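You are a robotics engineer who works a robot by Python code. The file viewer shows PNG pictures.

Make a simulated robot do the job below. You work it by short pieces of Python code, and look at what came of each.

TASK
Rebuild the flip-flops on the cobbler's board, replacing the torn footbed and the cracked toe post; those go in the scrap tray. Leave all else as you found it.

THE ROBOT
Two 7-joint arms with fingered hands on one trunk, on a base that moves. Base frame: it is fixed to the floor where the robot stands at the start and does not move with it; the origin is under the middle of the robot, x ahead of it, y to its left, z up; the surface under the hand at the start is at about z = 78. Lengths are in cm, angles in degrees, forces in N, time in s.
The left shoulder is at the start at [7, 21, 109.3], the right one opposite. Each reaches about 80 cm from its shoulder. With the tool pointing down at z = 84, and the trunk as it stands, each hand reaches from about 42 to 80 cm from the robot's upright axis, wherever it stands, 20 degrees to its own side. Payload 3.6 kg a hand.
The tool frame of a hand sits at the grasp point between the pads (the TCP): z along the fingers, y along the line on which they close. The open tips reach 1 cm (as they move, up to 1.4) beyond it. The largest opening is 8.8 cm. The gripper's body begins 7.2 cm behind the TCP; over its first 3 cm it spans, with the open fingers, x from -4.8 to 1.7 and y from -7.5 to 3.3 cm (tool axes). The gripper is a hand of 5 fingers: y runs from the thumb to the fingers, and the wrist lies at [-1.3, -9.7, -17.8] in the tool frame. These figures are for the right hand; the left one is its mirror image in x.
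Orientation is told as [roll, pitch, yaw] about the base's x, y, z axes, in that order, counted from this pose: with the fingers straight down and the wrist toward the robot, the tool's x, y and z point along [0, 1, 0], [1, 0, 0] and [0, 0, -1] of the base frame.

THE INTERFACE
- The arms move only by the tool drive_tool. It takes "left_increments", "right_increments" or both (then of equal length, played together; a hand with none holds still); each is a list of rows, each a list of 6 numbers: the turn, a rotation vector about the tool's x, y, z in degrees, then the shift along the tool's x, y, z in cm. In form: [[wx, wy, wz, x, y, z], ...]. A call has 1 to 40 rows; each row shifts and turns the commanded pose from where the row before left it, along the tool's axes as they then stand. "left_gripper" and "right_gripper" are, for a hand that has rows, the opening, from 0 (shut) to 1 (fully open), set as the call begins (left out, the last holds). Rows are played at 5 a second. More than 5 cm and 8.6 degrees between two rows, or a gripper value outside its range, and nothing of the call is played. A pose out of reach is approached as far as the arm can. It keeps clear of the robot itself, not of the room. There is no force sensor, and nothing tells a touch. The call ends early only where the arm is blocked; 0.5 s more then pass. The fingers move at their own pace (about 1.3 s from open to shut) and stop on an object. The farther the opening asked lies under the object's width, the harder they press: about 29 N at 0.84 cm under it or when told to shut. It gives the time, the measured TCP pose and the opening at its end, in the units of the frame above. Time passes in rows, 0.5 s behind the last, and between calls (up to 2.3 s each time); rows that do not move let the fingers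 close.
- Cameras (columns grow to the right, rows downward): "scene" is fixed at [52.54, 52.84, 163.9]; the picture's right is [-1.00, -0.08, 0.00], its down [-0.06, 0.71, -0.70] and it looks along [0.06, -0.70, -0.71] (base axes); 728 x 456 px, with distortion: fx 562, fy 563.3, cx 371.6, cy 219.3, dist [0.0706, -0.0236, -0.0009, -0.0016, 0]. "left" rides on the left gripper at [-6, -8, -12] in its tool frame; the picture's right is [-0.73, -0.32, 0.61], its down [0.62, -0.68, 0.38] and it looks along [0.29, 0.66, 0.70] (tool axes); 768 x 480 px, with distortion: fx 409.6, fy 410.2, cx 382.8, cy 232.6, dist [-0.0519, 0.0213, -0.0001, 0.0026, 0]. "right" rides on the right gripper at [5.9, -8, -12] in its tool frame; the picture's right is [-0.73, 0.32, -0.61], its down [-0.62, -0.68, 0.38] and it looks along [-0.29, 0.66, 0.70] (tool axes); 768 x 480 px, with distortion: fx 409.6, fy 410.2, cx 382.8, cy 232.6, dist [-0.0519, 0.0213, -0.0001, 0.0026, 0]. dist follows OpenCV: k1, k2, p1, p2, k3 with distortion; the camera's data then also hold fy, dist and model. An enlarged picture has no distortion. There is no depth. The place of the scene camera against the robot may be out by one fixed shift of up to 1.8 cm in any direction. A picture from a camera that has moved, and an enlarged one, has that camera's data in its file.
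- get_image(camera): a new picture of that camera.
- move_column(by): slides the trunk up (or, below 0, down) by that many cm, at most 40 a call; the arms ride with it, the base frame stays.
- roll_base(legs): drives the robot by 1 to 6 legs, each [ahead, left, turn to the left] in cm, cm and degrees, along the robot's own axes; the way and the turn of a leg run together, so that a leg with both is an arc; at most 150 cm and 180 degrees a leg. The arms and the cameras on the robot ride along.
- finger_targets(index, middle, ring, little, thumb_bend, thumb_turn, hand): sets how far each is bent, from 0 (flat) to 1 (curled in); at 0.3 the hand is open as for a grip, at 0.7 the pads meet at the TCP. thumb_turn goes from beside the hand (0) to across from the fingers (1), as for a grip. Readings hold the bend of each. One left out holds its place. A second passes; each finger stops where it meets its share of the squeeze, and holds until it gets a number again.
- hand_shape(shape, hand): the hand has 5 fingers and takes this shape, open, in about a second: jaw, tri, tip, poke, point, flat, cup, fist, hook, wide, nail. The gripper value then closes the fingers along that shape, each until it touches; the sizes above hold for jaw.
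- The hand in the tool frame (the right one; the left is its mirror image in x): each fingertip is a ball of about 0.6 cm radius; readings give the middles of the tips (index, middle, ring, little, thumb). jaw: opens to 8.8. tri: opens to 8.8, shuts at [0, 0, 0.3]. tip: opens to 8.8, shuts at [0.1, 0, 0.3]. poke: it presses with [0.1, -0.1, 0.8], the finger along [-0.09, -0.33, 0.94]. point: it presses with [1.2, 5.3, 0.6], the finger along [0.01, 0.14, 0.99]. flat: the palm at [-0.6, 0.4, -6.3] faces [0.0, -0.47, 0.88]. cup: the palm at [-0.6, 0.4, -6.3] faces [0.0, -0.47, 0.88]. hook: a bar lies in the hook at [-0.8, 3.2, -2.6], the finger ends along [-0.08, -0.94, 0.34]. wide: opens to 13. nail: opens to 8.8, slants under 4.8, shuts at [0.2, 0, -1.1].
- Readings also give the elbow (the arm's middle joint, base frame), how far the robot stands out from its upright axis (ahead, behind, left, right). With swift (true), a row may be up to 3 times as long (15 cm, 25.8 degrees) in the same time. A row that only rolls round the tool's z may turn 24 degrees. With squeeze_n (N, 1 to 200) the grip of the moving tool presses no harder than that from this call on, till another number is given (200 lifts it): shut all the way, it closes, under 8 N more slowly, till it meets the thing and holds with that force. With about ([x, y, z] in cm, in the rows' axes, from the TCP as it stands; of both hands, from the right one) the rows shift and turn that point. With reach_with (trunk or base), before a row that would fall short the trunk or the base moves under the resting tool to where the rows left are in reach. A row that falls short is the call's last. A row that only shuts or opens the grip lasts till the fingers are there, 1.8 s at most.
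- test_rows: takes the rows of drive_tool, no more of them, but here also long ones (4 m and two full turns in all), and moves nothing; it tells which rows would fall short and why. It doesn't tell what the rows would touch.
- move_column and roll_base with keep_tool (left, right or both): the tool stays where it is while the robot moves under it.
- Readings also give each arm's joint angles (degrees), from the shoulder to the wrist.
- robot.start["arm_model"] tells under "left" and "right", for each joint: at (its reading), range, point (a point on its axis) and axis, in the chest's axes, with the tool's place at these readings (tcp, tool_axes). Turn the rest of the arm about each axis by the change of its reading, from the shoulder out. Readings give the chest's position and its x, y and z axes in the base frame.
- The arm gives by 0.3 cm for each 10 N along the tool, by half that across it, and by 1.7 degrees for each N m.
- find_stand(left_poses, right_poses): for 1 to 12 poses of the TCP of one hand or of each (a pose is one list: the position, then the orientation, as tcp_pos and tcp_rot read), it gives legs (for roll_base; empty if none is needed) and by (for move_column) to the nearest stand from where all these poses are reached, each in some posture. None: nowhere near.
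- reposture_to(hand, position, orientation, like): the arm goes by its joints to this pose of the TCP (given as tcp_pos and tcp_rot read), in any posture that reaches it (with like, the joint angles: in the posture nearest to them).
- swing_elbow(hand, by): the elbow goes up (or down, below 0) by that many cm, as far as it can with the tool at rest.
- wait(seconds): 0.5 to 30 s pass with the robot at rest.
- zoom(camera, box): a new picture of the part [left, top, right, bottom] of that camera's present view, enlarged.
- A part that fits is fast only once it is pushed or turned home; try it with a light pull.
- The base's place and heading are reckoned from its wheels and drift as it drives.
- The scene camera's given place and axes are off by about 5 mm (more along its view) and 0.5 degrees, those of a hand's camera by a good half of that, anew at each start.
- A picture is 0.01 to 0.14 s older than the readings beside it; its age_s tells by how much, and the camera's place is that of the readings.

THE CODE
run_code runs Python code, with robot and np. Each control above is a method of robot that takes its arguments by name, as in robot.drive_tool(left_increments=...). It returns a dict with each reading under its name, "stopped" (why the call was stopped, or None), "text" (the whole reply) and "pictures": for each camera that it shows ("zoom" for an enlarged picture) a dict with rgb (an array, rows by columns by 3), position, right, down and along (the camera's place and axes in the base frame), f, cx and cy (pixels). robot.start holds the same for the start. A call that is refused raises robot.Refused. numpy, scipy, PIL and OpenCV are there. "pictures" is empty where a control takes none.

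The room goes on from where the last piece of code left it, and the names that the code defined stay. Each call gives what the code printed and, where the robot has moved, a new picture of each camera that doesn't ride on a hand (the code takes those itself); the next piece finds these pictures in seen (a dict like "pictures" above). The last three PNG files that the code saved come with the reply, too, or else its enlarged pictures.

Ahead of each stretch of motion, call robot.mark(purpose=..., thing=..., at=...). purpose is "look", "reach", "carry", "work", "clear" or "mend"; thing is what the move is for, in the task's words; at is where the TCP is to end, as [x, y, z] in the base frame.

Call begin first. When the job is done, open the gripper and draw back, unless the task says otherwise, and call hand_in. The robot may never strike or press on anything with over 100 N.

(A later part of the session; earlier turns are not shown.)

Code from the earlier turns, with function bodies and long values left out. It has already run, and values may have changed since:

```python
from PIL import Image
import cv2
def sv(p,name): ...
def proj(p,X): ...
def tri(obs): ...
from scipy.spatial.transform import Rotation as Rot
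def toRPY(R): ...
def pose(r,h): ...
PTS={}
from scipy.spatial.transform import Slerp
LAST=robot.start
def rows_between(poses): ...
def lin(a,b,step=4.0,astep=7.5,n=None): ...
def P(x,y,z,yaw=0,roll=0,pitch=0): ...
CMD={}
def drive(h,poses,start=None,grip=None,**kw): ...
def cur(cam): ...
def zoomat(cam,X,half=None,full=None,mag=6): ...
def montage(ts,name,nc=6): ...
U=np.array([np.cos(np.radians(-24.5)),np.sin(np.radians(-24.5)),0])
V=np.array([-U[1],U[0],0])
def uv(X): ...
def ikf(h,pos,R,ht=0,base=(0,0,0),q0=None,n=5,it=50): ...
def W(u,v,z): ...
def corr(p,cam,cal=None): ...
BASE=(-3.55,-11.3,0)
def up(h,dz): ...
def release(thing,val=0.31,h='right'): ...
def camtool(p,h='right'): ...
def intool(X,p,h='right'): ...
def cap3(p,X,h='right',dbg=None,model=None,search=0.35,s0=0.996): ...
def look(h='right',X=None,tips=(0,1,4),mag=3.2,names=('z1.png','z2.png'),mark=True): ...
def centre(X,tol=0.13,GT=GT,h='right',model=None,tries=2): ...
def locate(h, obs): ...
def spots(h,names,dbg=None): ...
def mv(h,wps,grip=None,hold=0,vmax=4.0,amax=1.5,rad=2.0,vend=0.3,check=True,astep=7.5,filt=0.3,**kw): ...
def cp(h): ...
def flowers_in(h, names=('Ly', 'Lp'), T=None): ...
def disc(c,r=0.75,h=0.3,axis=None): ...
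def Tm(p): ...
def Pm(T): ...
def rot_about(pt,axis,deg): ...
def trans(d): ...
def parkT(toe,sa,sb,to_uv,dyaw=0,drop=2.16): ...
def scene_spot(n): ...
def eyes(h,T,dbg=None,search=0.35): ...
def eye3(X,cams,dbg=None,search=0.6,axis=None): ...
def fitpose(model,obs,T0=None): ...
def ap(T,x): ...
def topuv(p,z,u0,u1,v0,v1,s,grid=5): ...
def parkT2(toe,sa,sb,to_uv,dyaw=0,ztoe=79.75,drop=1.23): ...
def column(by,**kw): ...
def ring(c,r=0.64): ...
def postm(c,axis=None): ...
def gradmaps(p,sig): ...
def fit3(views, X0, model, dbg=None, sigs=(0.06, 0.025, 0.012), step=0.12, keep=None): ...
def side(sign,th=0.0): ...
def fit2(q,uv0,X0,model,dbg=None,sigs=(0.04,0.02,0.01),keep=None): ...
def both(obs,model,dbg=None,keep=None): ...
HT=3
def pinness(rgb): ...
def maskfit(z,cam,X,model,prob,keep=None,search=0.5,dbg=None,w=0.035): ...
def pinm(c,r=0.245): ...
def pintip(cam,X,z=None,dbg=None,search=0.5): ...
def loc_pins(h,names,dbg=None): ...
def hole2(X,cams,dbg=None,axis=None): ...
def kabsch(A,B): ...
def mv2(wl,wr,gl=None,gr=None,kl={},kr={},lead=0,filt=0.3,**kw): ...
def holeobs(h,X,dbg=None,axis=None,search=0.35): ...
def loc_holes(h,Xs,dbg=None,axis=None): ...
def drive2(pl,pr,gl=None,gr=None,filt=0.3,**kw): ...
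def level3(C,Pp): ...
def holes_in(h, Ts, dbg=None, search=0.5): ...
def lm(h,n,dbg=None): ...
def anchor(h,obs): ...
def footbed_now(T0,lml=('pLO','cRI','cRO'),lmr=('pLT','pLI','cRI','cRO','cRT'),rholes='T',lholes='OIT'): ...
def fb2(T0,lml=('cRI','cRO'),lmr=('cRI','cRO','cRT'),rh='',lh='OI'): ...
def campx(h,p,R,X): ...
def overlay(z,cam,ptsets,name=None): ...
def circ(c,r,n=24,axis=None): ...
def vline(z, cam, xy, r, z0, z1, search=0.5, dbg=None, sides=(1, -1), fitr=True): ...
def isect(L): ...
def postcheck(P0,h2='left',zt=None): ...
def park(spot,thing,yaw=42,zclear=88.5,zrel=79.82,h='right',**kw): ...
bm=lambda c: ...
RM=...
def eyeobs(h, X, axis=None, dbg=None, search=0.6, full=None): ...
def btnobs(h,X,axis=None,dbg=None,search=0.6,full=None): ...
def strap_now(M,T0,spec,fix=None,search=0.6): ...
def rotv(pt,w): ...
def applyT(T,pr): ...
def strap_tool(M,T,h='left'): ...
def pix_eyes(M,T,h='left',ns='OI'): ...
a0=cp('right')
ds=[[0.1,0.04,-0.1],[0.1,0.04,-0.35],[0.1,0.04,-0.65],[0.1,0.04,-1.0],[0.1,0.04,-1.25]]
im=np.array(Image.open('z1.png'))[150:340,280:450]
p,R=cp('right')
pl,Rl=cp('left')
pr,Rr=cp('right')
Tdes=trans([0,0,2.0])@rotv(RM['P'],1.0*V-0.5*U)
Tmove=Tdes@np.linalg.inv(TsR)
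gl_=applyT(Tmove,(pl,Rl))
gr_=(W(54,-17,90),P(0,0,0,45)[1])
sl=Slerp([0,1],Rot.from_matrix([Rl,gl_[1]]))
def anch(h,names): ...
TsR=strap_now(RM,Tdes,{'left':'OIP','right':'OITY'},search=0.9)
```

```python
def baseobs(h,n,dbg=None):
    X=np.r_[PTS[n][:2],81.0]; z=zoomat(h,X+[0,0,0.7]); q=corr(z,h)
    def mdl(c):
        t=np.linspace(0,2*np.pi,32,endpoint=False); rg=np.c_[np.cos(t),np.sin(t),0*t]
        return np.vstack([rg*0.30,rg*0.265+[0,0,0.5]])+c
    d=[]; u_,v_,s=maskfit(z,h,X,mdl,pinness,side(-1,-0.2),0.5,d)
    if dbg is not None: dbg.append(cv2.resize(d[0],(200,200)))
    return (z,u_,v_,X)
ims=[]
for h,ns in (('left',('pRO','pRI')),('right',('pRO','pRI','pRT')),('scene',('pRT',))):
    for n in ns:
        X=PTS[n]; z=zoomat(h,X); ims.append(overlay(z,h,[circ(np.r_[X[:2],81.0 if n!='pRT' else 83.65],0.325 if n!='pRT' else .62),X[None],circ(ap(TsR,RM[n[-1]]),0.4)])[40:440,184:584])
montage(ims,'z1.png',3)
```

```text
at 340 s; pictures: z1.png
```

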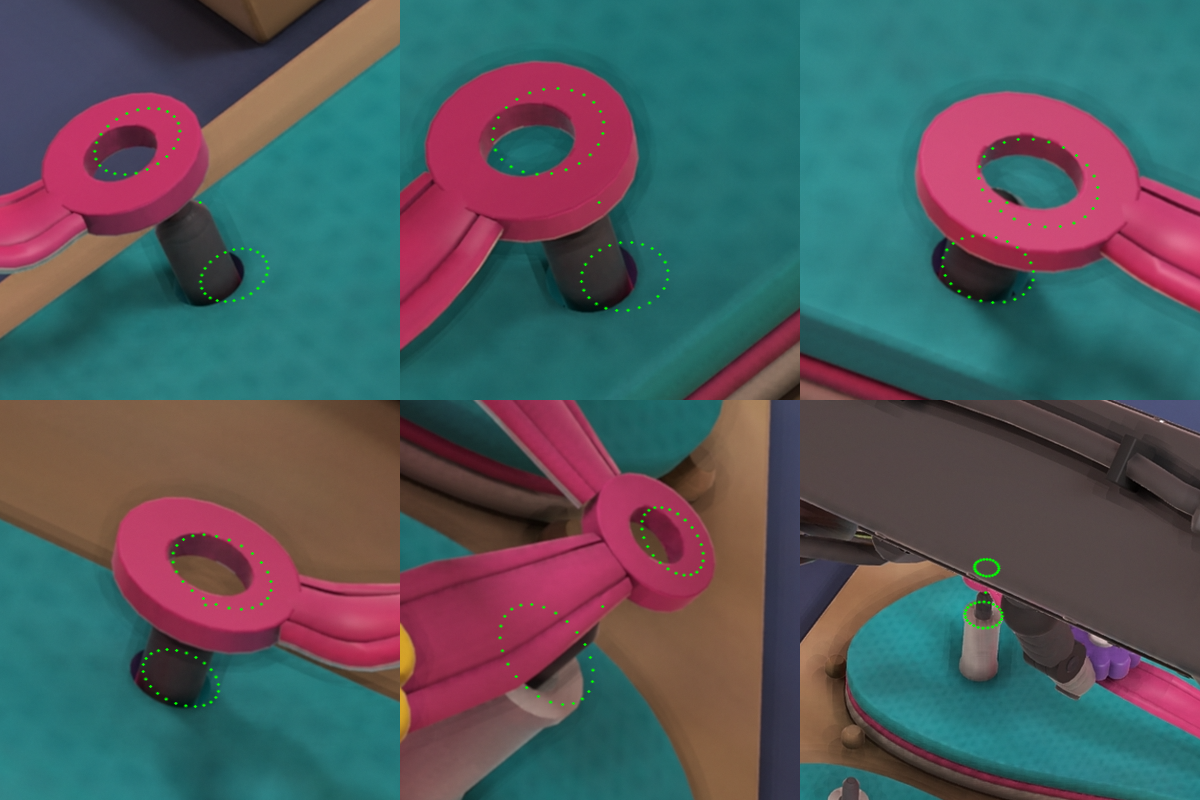

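```python
Z={(h,n):zoomat(h,PTS[n]) for h,ns in (('left',('pRO','pRI')),('right',('pRO','pRI','pRT'))) for n in ns}
o=np.array([184,40]); b81=lambda n:np.r_[PTS[n][:2],81.0]
fl,_=anchor('left',[(Z['left','pRO'],*(o+[212,280]),b81('pRO')),(Z['left','pRI'],*(o+[196,282]),b81('pRI'))])
fr,_=anchor('right',[(Z['right','pRO'],*(o+[179,268]),b81('pRO')),(Z['right','pRI'],*(o+[172,277]),b81('pRI')),(Z['right','pRT'],*(o+[137,268]),np.r_[PTS['pRT'][:2],83.66])])
ob=[('O',fl(Z['left','pRO']),*(o+[120,153])),('I',fl(Z['left','pRI']),*(o+[127,139])),('O',fr(Z['right','pRO']),*(o+[232,174])),('I',fr(Z['right','pRI']),*(o+[210,163])),('T',fr(Z['right','pRT']),*(o+[256,135]))]
T1=fitpose(RM,ob,TsR)
for n in RM: print(n,uv(ap(T1,RM[n]))-uv(RM[n]))
d=[];_=baseobs('left','pRO',d);_=baseobs('left','pRI',d);_=baseobs('right','pRO',d);_=baseobs('right','pRI',d); montage(d,'z2.png',4)
T2=strap_now(RM,T1,{'left':'OIP','right':'OITY'},fix={'left':fl,'right':fr},search=0.4)
```

```text
anchor left [-0.11  0.14 -0.01  0.05  0.03 -0.03] [0.   0.01]
   anchor right [ 0.05  0.01  0.06 -0.08 -0.22  0.24] [0.03 0.03 0.06]
   fit res [0.01 0.05 0.02 0.01 0.01] rot [-1.21 -0.72  2.12]
T [-0.03  0.33  1.88]
O [ 0.21 -0.18  1.7 ]
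I [ 0.01 -0.18  1.62]
Y [0.11 0.18 1.85]
P [-0.14  0.16  1.75]
   fit res [0.04 0.04 0.05 0.05 0.01 0.08 0.05] rot [-1.27 -1.57  1.6 ]
    rot uvz -0.5022940105982673 -1.9492207303678182 1.6036327198057447
    T [-0.06  0.19  2.05]
    O [ 0.18 -0.18  1.67]
    I [ 0.02 -0.18  1.62]
    Y [0.01 0.08 1.94]
    P [-0.17  0.07  1.86]
at 340 s; pictures: z2.png, z1.png
```

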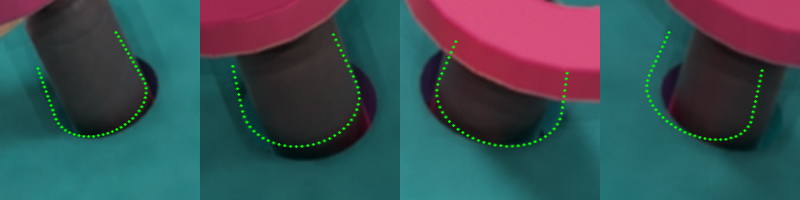

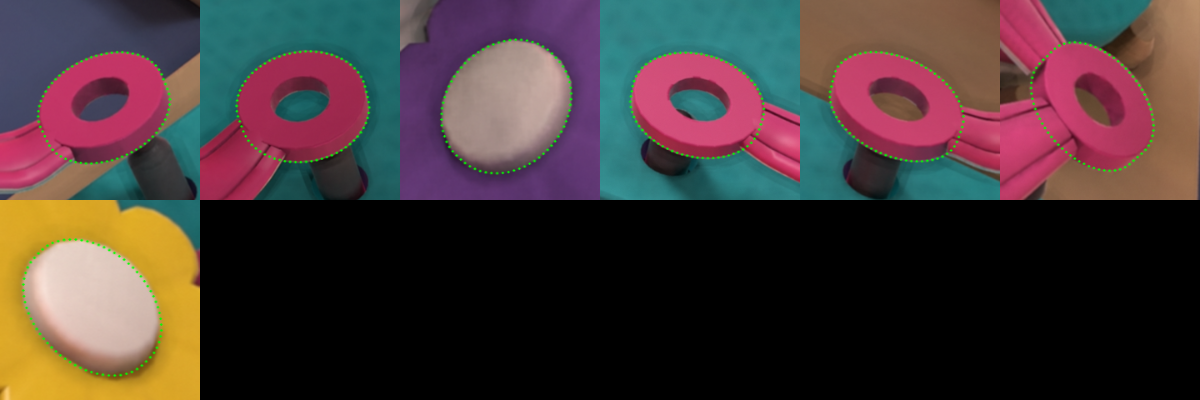

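```python
def Tavg(A,B,c):
    Rm=Rot.from_matrix([A[:3,:3],B[:3,:3]]).mean().as_matrix(); T=np.eye(4); T[:3,:3]=Rm; T[:3,3]=(ap(A,c)+ap(B,c))/2-Rm@c; return T
TsR=Tavg(T1,T2,np.mean(list(RM.values()),0)); a0=cp('left')
h1=applyT(trans([0,0,1.3])@np.linalg.inv(TsR),a0)
ps=lin(a0,h1,n=2)+[(h1[0]+[0,0,-dz],h1[1]) for dz in (0.15,0.4,0.65)]
drive('left',ps,start=a0); TsR=trans([0,0,0.65])
def eyeshots(specs,name='z1.png'):
    ims=[zoomat(h,PTS[n]-[0,0,0.3])['rgb'][40:440,184:584] for h,n in specs]; montage(ims,name,3)
eyeshots([('left','pRO'),('left','pRI'),('right','pRO'),('right','pRI'),('right','pRT')]); sv(zoomat('left',cp('left')[0],mag=3.5),'z2.png')
```

```text
left t 341.4 [45.99, -23.68, 85.9] [-11.4, -5.6, -121.4] w 1.51 q [87.6, -14.1, -123.6, 29.9, 162.9, -80.1, -89.3] chest [-3.39, -11.67, 112.71]
   err [0.14 0.33 0.33] [-1.06 -0.99  1.32]
at 341 s; pictures: scene, z1.png, z2.png
```

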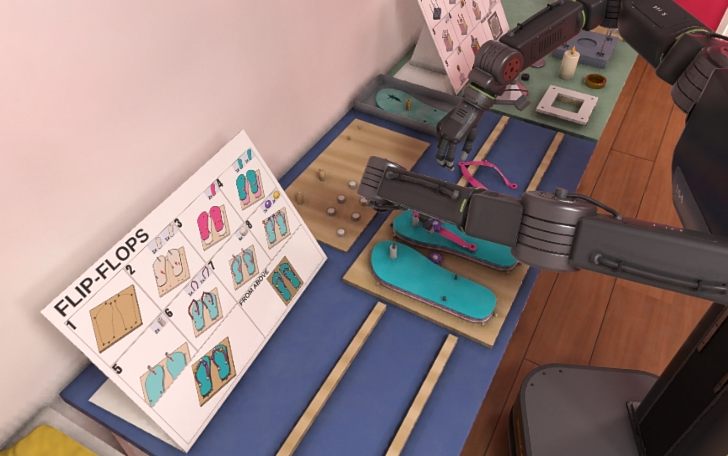

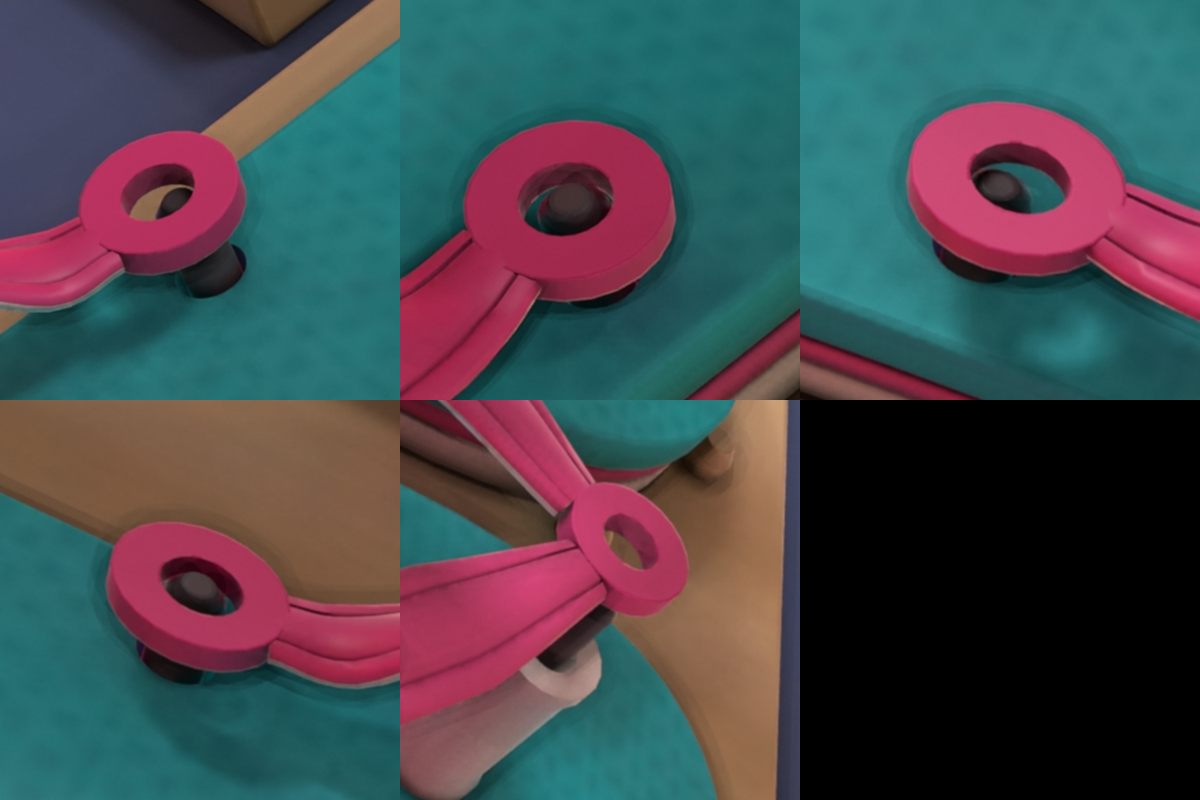

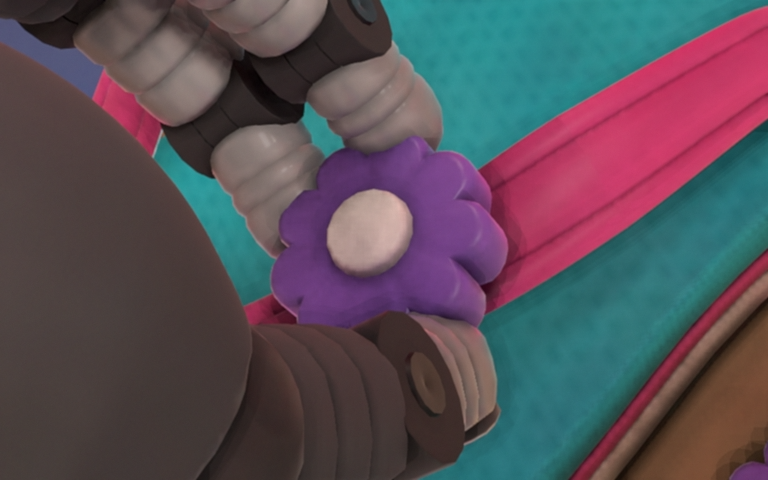

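```python
Z={(h,n):zoomat(h,PTS[n]-[0,0,0.3]) for h,ns in (('left',('pRO','pRI')),('right',('pRO','pRI','pRT'))) for n in ns}
fl,Hl=anchor('left',[(Z['left','pRO'],*(o+[213,271]),b81('pRO')),(Z['left','pRI'],*(o+[193,276]),b81('pRI'))])
fr,_=anchor('right',[(Z['right','pRO'],*(o+[179,249]),b81('pRO')),(Z['right','pRI'],*(o+[173,256]),b81('pRI')),(Z['right','pRT'],*(o+[157,263]),np.r_[PTS['pRT'][:2],83.66])])
ob=[('O',fl(Z['left','pRO']),*(o+[158,192])),('I',fl(Z['left','pRI']),*(o+[165,199])),('O',fr(Z['right','pRO']),*(o+[221,178])),('I',fr(Z['right','pRI']),*(o+[202,187])),('T',fr(Z['right','pRT']),*(o+[231,142]))]
T1=fitpose(RM,ob,TsR)
for n in RM: print(n,uv(ap(T1,RM[n]))-uv(RM[n]))
T2=strap_now(RM,T1,{'left':'OIP','right':'OITY'},fix={'left':fl,'right':fr},search=0.4)
print([j['range'] for j in robot.start['arm_model']['left']['joints']] if 'joints' in robot.start['arm_model']['left'] else robot.start['arm_model']['left'])
print(LAST['left_fingertips']); sv(zoomat('scene',PTS['pRT'],mag=6),'z2.png')
```

```text
anchor left [-0.15  0.12  0.06  0.03  0.05  0.01] [0.02 0.03]
   anchor right [ 0.08  0.05  0.01 -0.09 -0.37  0.43] [0.07 0.05 0.12]
   fit res [0.03 0.05 0.02 0.01 0.02] rot [-3.24 -0.24  1.78]
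T [-0.08  0.56  1.15]
O [0.16 0.03 1.06]
I [-0.01  0.03  0.78]
Y [0.02 0.5  1.25]
P [-0.18  0.47  0.91]
   fit res [0.02 0.07 0.07 0.07 0.03 0.11 0.06] rot [-2.89 -1.31  1.33]
    rot uvz -2.0862394929416723 -2.395397818385515 1.3342745526490256
    T [-0.09  0.41  1.33]
    O [0.14 0.01 0.99]
    I [0.02 0.01 0.79]
    Y [-0.05  0.36  1.31]
    P [-0.2   0.34  1.05]
{'at': [129.93, 11.34, -99.78, 89.38, 92.96, -80.84, 77.59], 'range': [[-66.0, 170.0], [-23.0, 147.0], [-147.0, 147.0], [2.0, 144.0], [-164.0, 164.0], [-81.0, 81.0], [-172.0, 172.0]], 'point': [[6.77, 14.38, 0.01], [6.77, 21.18, 0.0], [13.68, 23.0, 5.8], [30.55, 24.43, 19.33], [35.2, 16.05, 21.19], [40.47, -3.04, 21.25], [43.79, -3.05, 16.87]], 'axis': [[0.0, -1.0, 0.0014], [-0.6434, 0.001, 0.7655], [-0.7506, -0.1976, -0.6306], [0.6085, 0.1655, -0.7761], [-0.2658, 0.964, -0.0028], [-0.7782, -0.2162, -0.5897], [-0.6041, 0.0009, 0.7969]], 'slides': [False, False, False, False, False, False, False], 'tcp': [50.21, -4.33, 3.5], 'tool_axes': [[-0.0006, 1.0, -0.0016], [1.0, 0.0006, 0.0029], [0.0029, -0.0016, -1.0]]}
[[-0.84, 1.32, 0.31], [0.68, 0.97, 0.15], [2.07, -0.29, -5.43], [3.11, -0.48, -5.79], [0.05, -1.5, 0.3]]
at 341 s; pictures: z1.png, z2.png
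```

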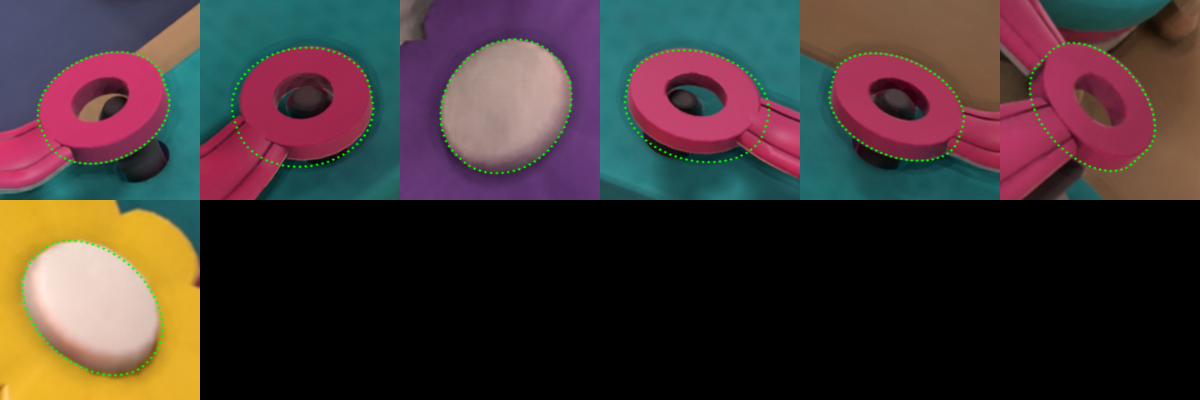

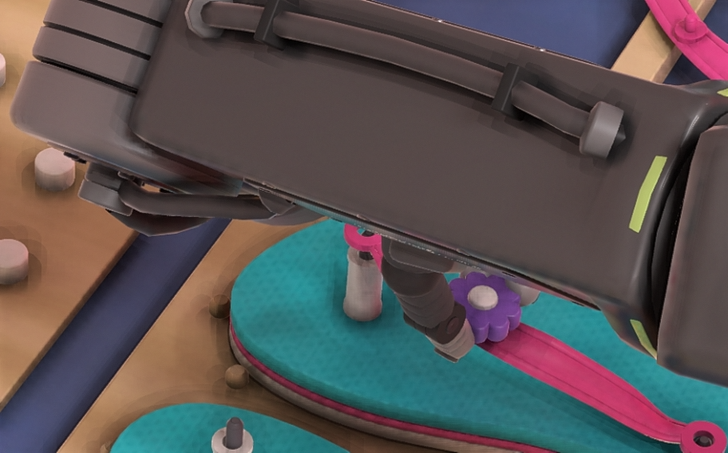

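```python
print(LAST['text'][:900])
TsR=Tavg(T1,T2,np.mean(list(RM.values()),0))
act=pose(LAST,'left'); print(act[0],toRPY(act[1]),cp('left')[0],toRPY(cp('left')[1]))
for w in ([2.7,0,-1.5],[2.7,1.5,-1.5],[2.7,0,0],[4,0,-1.5],[2.7,-1,-1.5]):
    Tc_=trans([0,0,-0.3])@rotv(ap(TsR,RM['I']),w[0]*U+w[1]*V+[0,0,w[2]]); h1=applyT(Tc_,act)
    print(w,h1[0],toRPY(h1[1]),robot.test_rows(left_increments=rows_between([cp('left'),h1]))['text'][:300].split('\n')[0], ikf('left',h1[0],h1[1],HT,BASE,LAST['left_joint angles'],3))
```

```text
time_s: 341.4
left_tcp_pos: [45.99, -23.68, 85.9]
left_tcp_rot: [-11.4, -5.6, -121.4]
left_grip_width: 1.51
left_shape: tri
left_bend: [0.64, 0.67, 1.0, 1.0, 0.63, 1.0]
left_fingertips: [[-0.84, 1.32, 0.31], [0.68, 0.97, 0.15], [2.07, -0.29, -5.43], [3.11, -0.48, -5.79], [0.05, -1.5, 0.3]]
left_joint angles: [87.6, -14.1, -123.6, 29.9, 162.9, -80.1, -89.3]
left_elbow: [32.58, -0.19, 109.75]
right_tcp_pos: [41.94, -38.06, 89.87]
right_tcp_rot: [-0.1, -0.1, 44.9]
right_grip_width: 2.94
right_shape: tri
right_bend: [0.56, 0.57, 0.95, 0.97, 0.56, 1.0]
right_fingertips: [[0.75, 2.03, 0.39], [-0.73, 2.1, 0.3], [-2.11, -0.64, -4.69], [-3.07, -0.68, -5.19], [-0.01, -2.09, 0.23]]
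right_joint angles: [105.3, 78.2, -116.3, 119.3, 90.6, -41.6, -5.9]
right_elbow: [12.22, -62.1, 113.64]
left joints allow a turn about the tool's z of: [0.0, -70.0]
trunk travel left (down, up): [-66.0, 28.0]
robot x, y,
[ 45.99 -23.68  85.9 ] [ -11.4   -5.6 -121.4] [ 45.85 -24.01  85.57] [ -12.81   -5.23 -122.58]
[2.7, 0, -1.5] [ 45.87 -24.05  85.67] [ -11.76   -2.92 -122.87] every row is in reach (np.float64(-2.0788276022728365), array([  85.19,  -18.66, -122.35,   21.07,  158.46,  -81.  ,  -89.11]))
[2.7, 1.5, -1.5] [ 45.96 -24.08  85.47] [ -13.25   -3.12 -122.76] every row is in reach (np.float64(-4.164306931742378), array([  83.01,  -21.68, -123.84,   13.46,  159.41,  -81.  ,  -89.94]))
[2.7, 0, 0] [ 45.91 -23.85  85.67] [ -11.72   -2.92 -121.38] every row is in reach (np.float64(-0.5956858197230642), array([  85.88,  -15.84, -118.94,   26.27,  155.28,  -81.  ,  -86.62]))
[4, 0, -1.5] [ 45.83 -24.13  85.7 ] [ -11.93   -1.64 -122.87] every row is in reach (np.float64(-1.925971115818324), array([  85.63,  -19.06, -122.93,   21.41,  158.03,  -81.  ,  -88.27]))
[2.7, -1, -1.5] [ 45.8  -24.02  85.8 ] [ -10.77   -2.79 -122.95] every row is in reach (np.float64(-0.46187095884468354), array([  86.3 ,  -15.79, -118.72,   27.23,  154.82,  -81.  ,  -87.68]))
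at 341 s; pictures: scene
```

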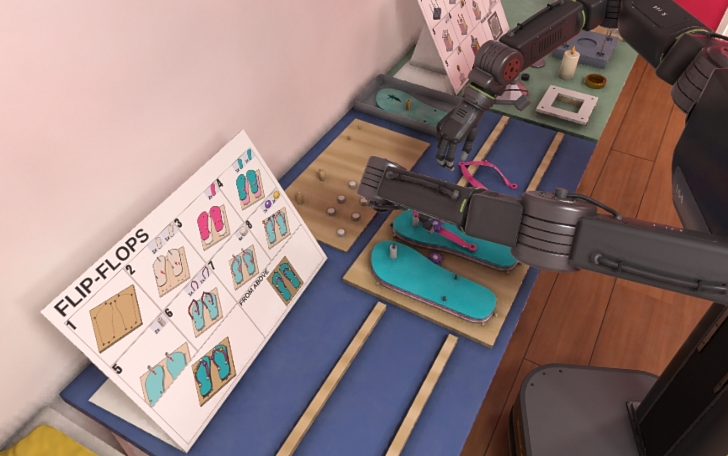

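```python
w=2.7*U-2.5*V+np.array([0,0,-1.5]); Ic=ap(TsR,RM['I'])
Ts=[trans(-0.03*U*s+np.array([0,0,-0.35*s*s]))@rotv(Ic,w*s) for s in (0.33,0.67,1.0)]
ps=[applyT(T,act) for T in Ts]; print([ikf('left',p_[0],p_[1],HT,BASE,LAST['left_joint angles'],3)[0] for p_ in ps])
drive('left',ps,start=cp('left')); TsR=Ts[-1]@TsR
eyeshots([('left','pRO'),('left','pRI'),('right','pRO'),('right','pRI'),('right','pRT'),('scene','pRT')]); sv(zoomat('left',cp('left')[0],mag=3.5),'z2.png'); print(LAST['left_fingertips'])
```

```text
[np.float64(0.0), np.float64(1.3889132806194624), np.float64(2.7845768836193514)]
left t 342.6 [45.73, -23.74, 86.31] [-8.2, -2.9, -121.5] w 1.51 q [90.4, -9.2, -118.9, 42.1, 155.4, -72.1, -85.6] chest [-3.47, -11.66, 112.72]
   err [0.05 0.22 0.36] [-0.84 -0.75  1.6 ]
[[-0.84, 1.32, 0.31], [0.63, 1.11, 0.16], [2.07, -0.29, -5.43], [3.11, -0.48, -5.79], [0.07, -1.56, 0.18]]
at 343 s; pictures: scene, z1.png, z2.png
```

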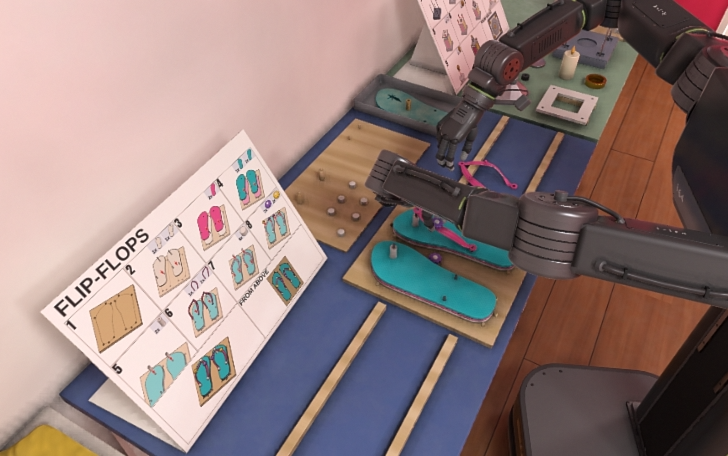

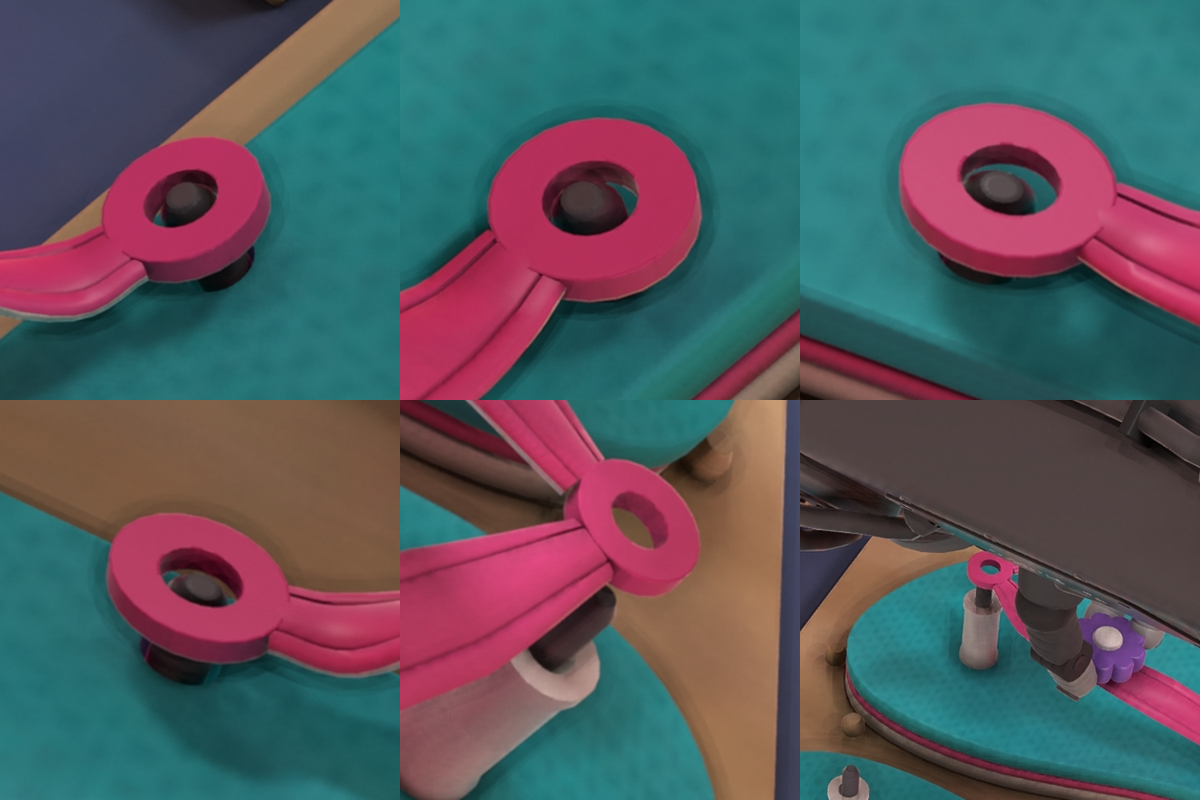

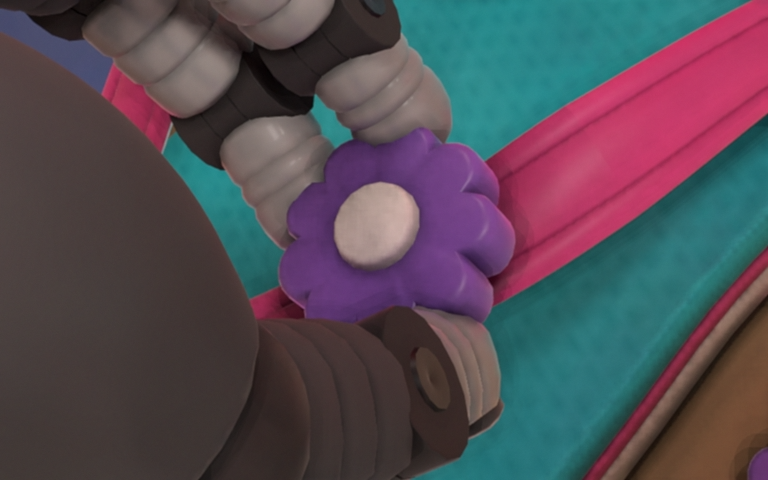

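```python
CMD['left']=pose(LAST,'left')
Z={(h,n):zoomat(h,PTS[n]-[0,0,0.3]) for h,ns in (('left',('pRO','pRI')),('right',('pRO','pRI','pRT')),('scene',('pRT',))) for n in ns}
fl,Hl=anchor('left',[(Z['left','pRO'],*(o+[187,195]),PTS['pRO']),(Z['left','pRI'],*(o+[184,196]),PTS['pRI'])])
fr,_=anchor('right',[(Z['right','pRO'],*(o+[199,186]),PTS['pRO']),(Z['right','pRI'],*(o+[198,184]),PTS['pRI']),(Z['right','pRT'],*(o+[208,195]),PTS['pRT'])])
qs=corr(Z['scene','pRT'],'scene'); ds=proj(qs,np.r_[PTS['pRT'][:2],83.66])[0]-(o+[182,203]); print(ds)
ob=[('O',fl(Z['left','pRO']),*(o+[180,199])),('I',fl(Z['left','pRI']),*(o+[190,200])),('O',fr(Z['right','pRO']),*(o+[210,177])),('I',fr(Z['right','pRI']),*(o+[201,177])),('T',fr(Z['right','pRT']),*(o+[240,120])),('T',qs,*(o+[189,168]+ds))]
T1=fitpose(RM,ob,TsR)
for n in RM: print(n,uv(ap(T1,RM[n]))-uv(RM[n]))
print(uv(tri([b_[1:] for b_ in ob[-2:]])[0])-uv(RM['T']))
rv=Rot.from_matrix(T1[:3,:3]).as_rotvec(degrees=True); print(rv@U,rv@V,rv[2])
```

```text
anchor left [-0.04  0.05  0.11 -0.02  0.04  0.01] [0.02 0.02]
   anchor right [ 0.08 -0.    0.06  0.   -0.1   0.03] [0.04 0.03 0.02]
[ 1.17 -0.65]
   fit res [0.03 0.03 0.04 0.01 0.04 0.03] rot [-2.19 -3.2   0.74]
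T [-0.22  0.26  1.66]
O [0.05 0.07 0.88]
I [-0.02  0.07  0.82]
Y [-0.25  0.22  1.41]
P [-0.33  0.21  1.3 ]
[-0.25  0.25  1.66]
-0.6669767856508885 -3.822510826647416 0.742531151103651
at 343 s; pictures: 1473_zoom.png, 1475_zoom.png, 1477_zoom.png
```

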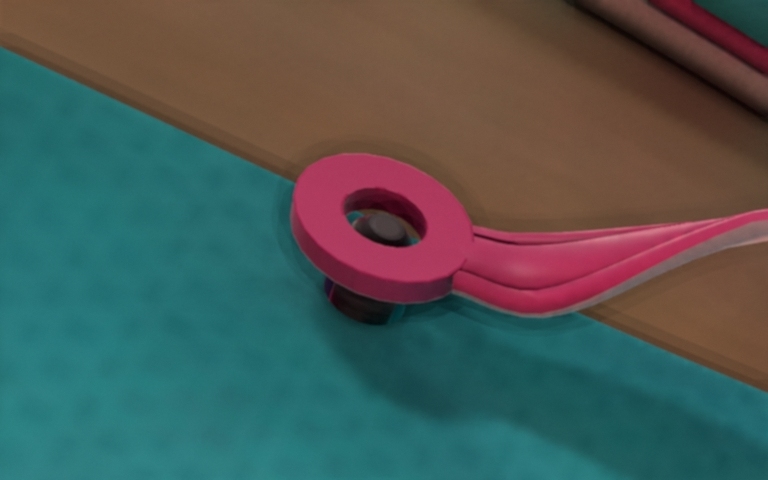

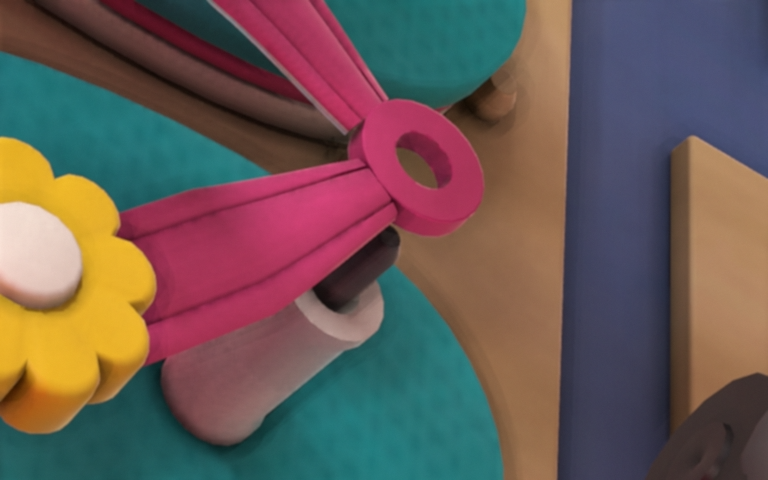

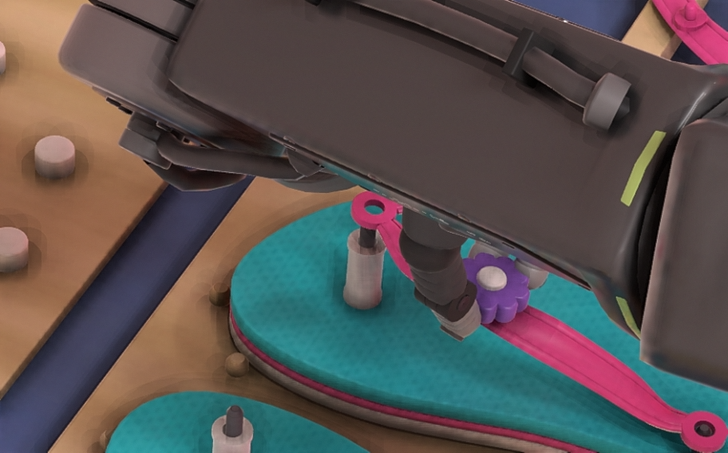

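```python
TsR=T1; a0=cp('left'); mid=(ap(TsR,RM['O'])+ap(TsR,RM['I']))/2
def stepT(sl,sp,dz): return trans((0.04*U-0.08*V)*sl+np.array([0,0,-dz]))@rotv(mid,(0.6*U+np.array([0,0,-0.85]))*sl+1.4*V*sp)
Ts=[stepT(0.6,0.3,0.08),stepT(1,0.7,0.2),stepT(1,1,0.38),stepT(1,1,0.55)]
ps=[applyT(T,a0) for T in Ts]; print([ikf('left',p_[0],p_[1],HT,BASE,LAST['left_joint angles'],3)[0] for p_ in ps]); print([uv(ap(Ts[-1]@TsR,RM[n]))-uv(RM[n]) for n in 'TOI'])
drive('left',ps,start=a0); TsR=Ts[-1]@TsR
eyeshots([('left','pRO'),('left','pRI'),('right','pRO'),('right','pRI'),('right','pRT'),('scene','pRT')]); sv(zoomat('left',cp('left')[0],mag=3.5),'z2.png'); print(LAST['left_fingertips'])
```

```text
[np.float64(4.826129073717823), np.float64(3.188326684847482), np.float64(2.243687920702854), np.float64(2.233873560529375)]
[array([-0.06, -0.04,  0.83]), array([ 0.05, -0.01,  0.3 ]), array([ 0.06, -0.01,  0.3 ])]
left t 344.0 [45.78, -24.1, 85.59] [-9.4, -2.5, -122.3] w 1.51 q [86.2, -11.3, -111.9, 35.8, 146.9, -77.2, -84.4] chest [-3.27, -11.61, 112.71]
   err [-0.04 -0.06 -0.03] [-0.16 -0.22 -0.01]
[[-0.84, 1.32, 0.31], [0.63, 1.11, 0.16], [2.07, -0.29, -5.43], [3.11, -0.48, -5.79], [0.07, -1.56, 0.18]]
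at 344 s; pictures: scene, z1.png, z2.png
```

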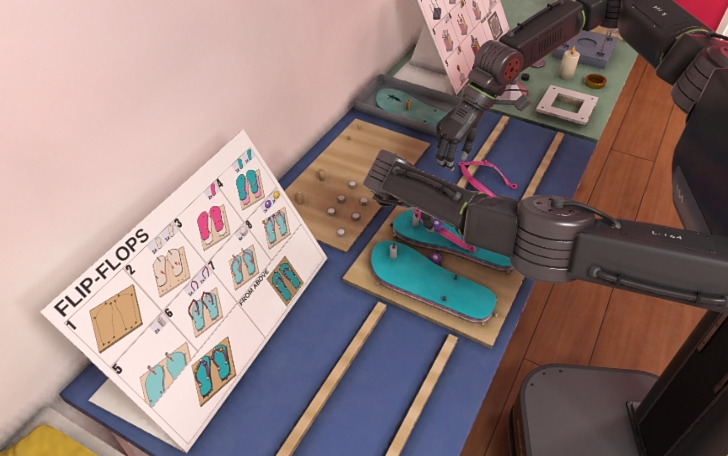

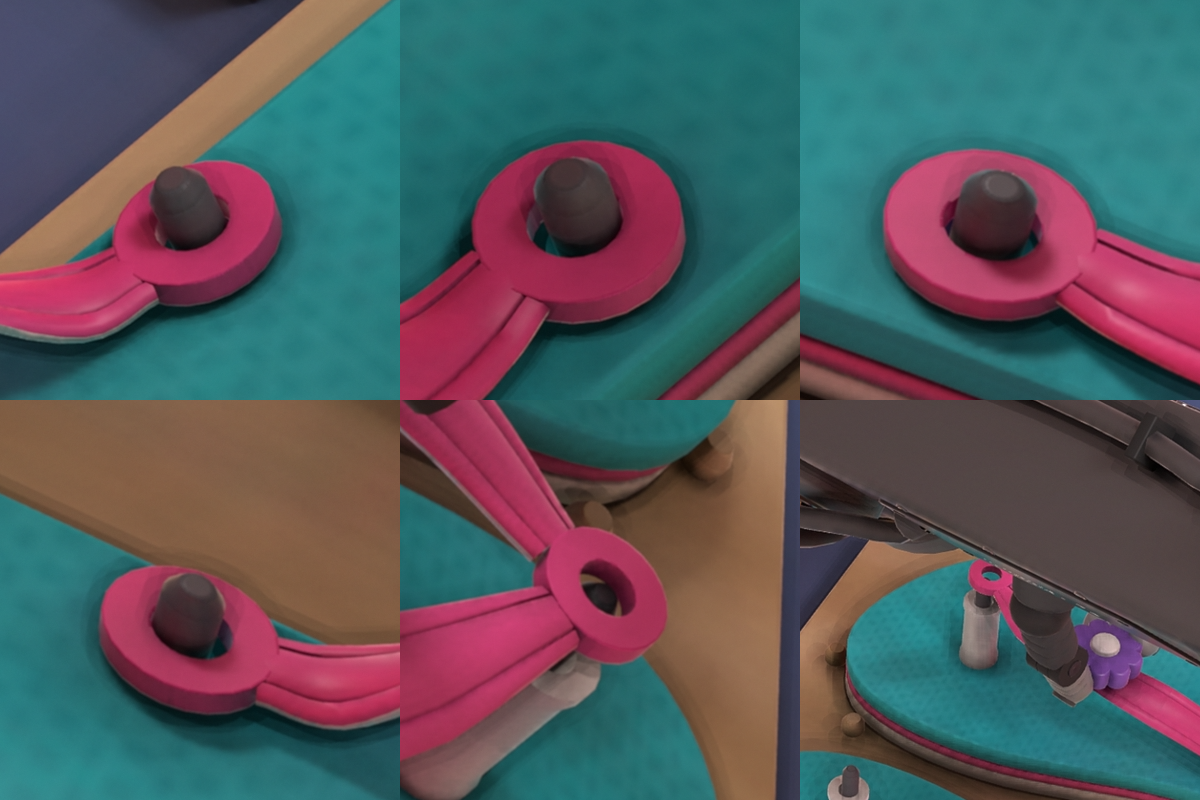

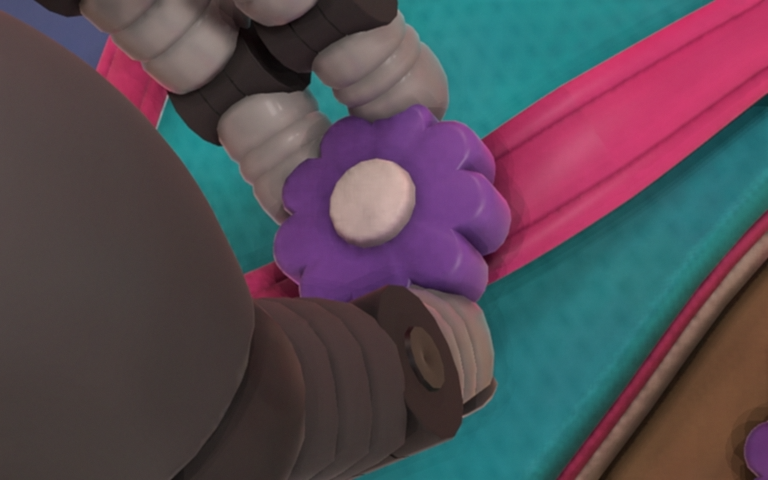

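```python
a0=cp('left'); ds=[0.1*U+[0,0,-0.08],0.15*U+[0,0,-0.25],0.2*U+[0,0,-0.45],0.22*U+[0,0,-0.62]]
drive('left',[(a0[0]+d,a0[1]) for d in ds],start=a0)
eyeshots([('left','pRO'),('left','pRI'),('right','pRO'),('right','pRI'),('right','pRT'),('scene','pRT')]); sv(zoomat('left',cp('left')[0],mag=3.5),'z2.png'); print(LAST['left_fingertips'])
```

```text
left t 345.4 [45.84, -24.12, 85.16] [-9.4, -2.4, -122.3] w 1.34 q [84.2, -12.0, -107.8, 32.9, 142.2, -79.2, -84.2] chest [-3.34, -11.65, 112.5]
   err [-0.18  0.01  0.16] [-0.07 -0.27 -0.01]
[[-0.73, 1.15, 0.44], [0.86, 0.88, 0.16], [2.07, -0.29, -5.43], [3.11, -0.48, -5.79], [-0.05, -1.51, 0.29]]
at 345 s; pictures: scene, z1.png, z2.png
```

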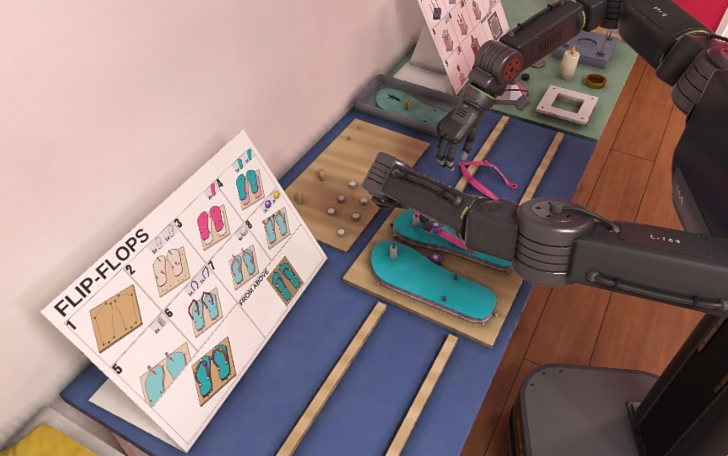

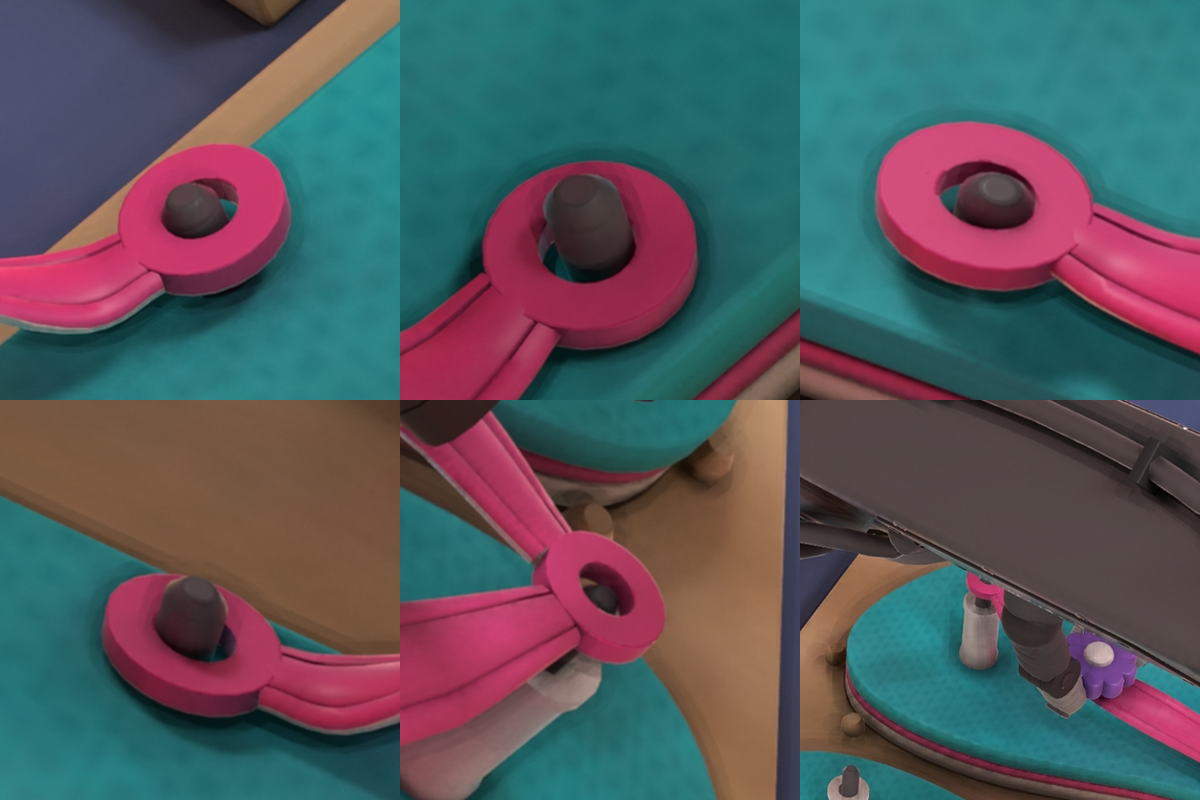

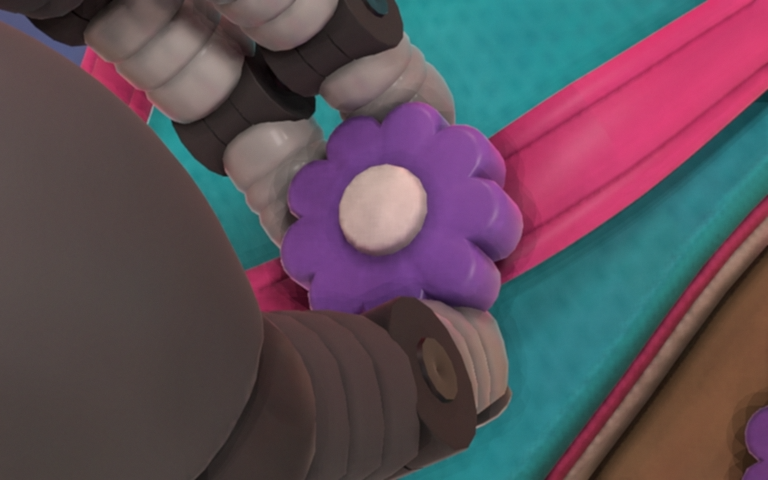

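```python
def crop(z,cam,X,half,scale):
    u_,v_=proj(corr(z,cam),X)[0]; t=cv2.getRectSubPix(np.ascontiguousarray(z['rgb']),(2*half,2*half),(float(u_),float(v_))); return cv2.resize(t,None,fx=scale,fy=scale,interpolation=cv2.INTER_CUBIC)
zr=zoomat('right',PTS['pRT']); zs=zoomat('scene',PTS['pRT'])
montage([crop(zr,'right',PTS['pRT'],150,2),crop(zs,'scene',PTS['pRT'],50,6)],'z2.png',2)
fr,_=anchor('right',[(zoomat('right',PTS['pRO']-[0,0,0.3]),*(o+[197,186]),PTS['pRO']),(zoomat('right',PTS['pRI']-[0,0,0.3]),*(o+[198,187]),PTS['pRI']),(zoomat('right',PTS['pRT']-[0,0,0.3]),*(o+[207,195]),PTS['pRT'])])
fl,Hl=anchor('left',[(zoomat('left',PTS['pRO']-[0,0,0.3]),*(o+[186,196]),PTS['pRO']),(zoomat('left',PTS['pRI']-[0,0,0.3]),*(o+[175,191]),PTS['pRI'])])
T2=strap_now(RM,trans([0,0,0.3])@rotv(RM['I'],-3*V-4*U),{'left':'OIP','right':'OITY'},fix={'left':fl,'right':fr},search=0.5)
```

```text
anchor right [ 0.05 -0.05  0.1   0.   -0.1   0.04] [0.03 0.02 0.02]
   anchor left [-0.05  0.1   0.1  -0.    0.04  0.02] [0.02 0.03]
   fit res [0.   0.02 0.03 0.05 0.05 0.06 0.01] rot [-5.47 -1.32 -1.76]
    rot uvz -4.431367080267381 -3.4650924697772463 -1.7628469130152498
    T [-0.1  -0.15  0.96]
    O [-0.07  0.02  0.57]
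    I [ 0.11 -0.01  0.15]
    Y [-0.32  0.11  1.02]
    P [-0.11  0.1   0.49]
at 345 s; pictures: z2.png, z1.png
```

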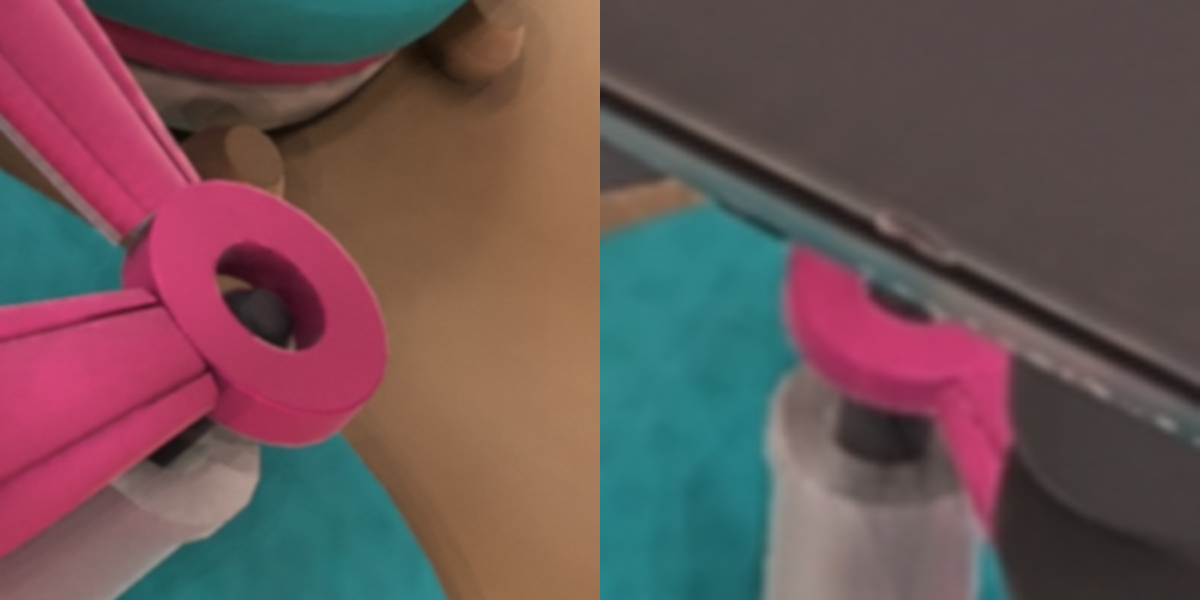

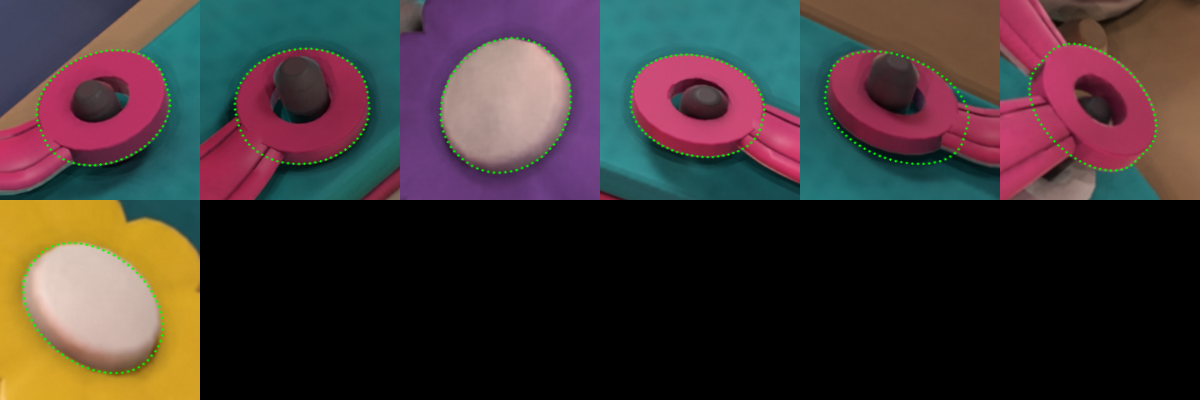

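```python
a0=cp('left'); Ic=ap(T2,RM['I'])
Ts=[trans(0.02*U+[0,0,0.12])@rotv(Ic,[0,0,0.5]),trans(0.05*U+[0,0,0.12])@rotv(Ic,np.array([0,0,1.1])),trans(0.07*U+[0,0,-0.05])@rotv(Ic,np.array([0,0,1.1])),trans(0.1*U+[0,0,-0.22])@rotv(Ic,np.array([0,0,1.1]))]
ps=[applyT(T,a0) for T in Ts]; print([ikf('left',p_[0],p_[1],HT,BASE,LAST['left_joint angles'],3)[0] for p_ in ps])
drive('left',ps,start=a0)
eyeshots([('left','pRO'),('left','pRI'),('right','pRO'),('right','pRI'),('right','pRT'),('scene','pRT')]); sv(zoomat('left',cp('left')[0],mag=3.5),'z2.png'); print(LAST['left_fingertips'])
```

```text
[np.float64(1.0777908625476584), np.float64(1.8373845665746984), np.float64(1.7086360578774986), np.float64(1.5184025909119896)]
left t 346.6 [46.01, -24.03, 84.83] [-9.4, -2.4, -121.4] w 1.29 q [80.8, -11.1, -97.9, 32.9, 131.2, -80.6, -81.3] chest [-3.38, -11.68, 112.51]
   err [-0.14 -0.01  0.05] [-0.07 -0.27 -0.21]
[[-0.73, 1.15, 0.44], [0.75, 1.01, 0.2], [2.07, -0.29, -5.43], [3.11, -0.48, -5.79], [0.1, -1.37, 0.16]]
at 347 s; pictures: scene, z1.png, z2.png
```

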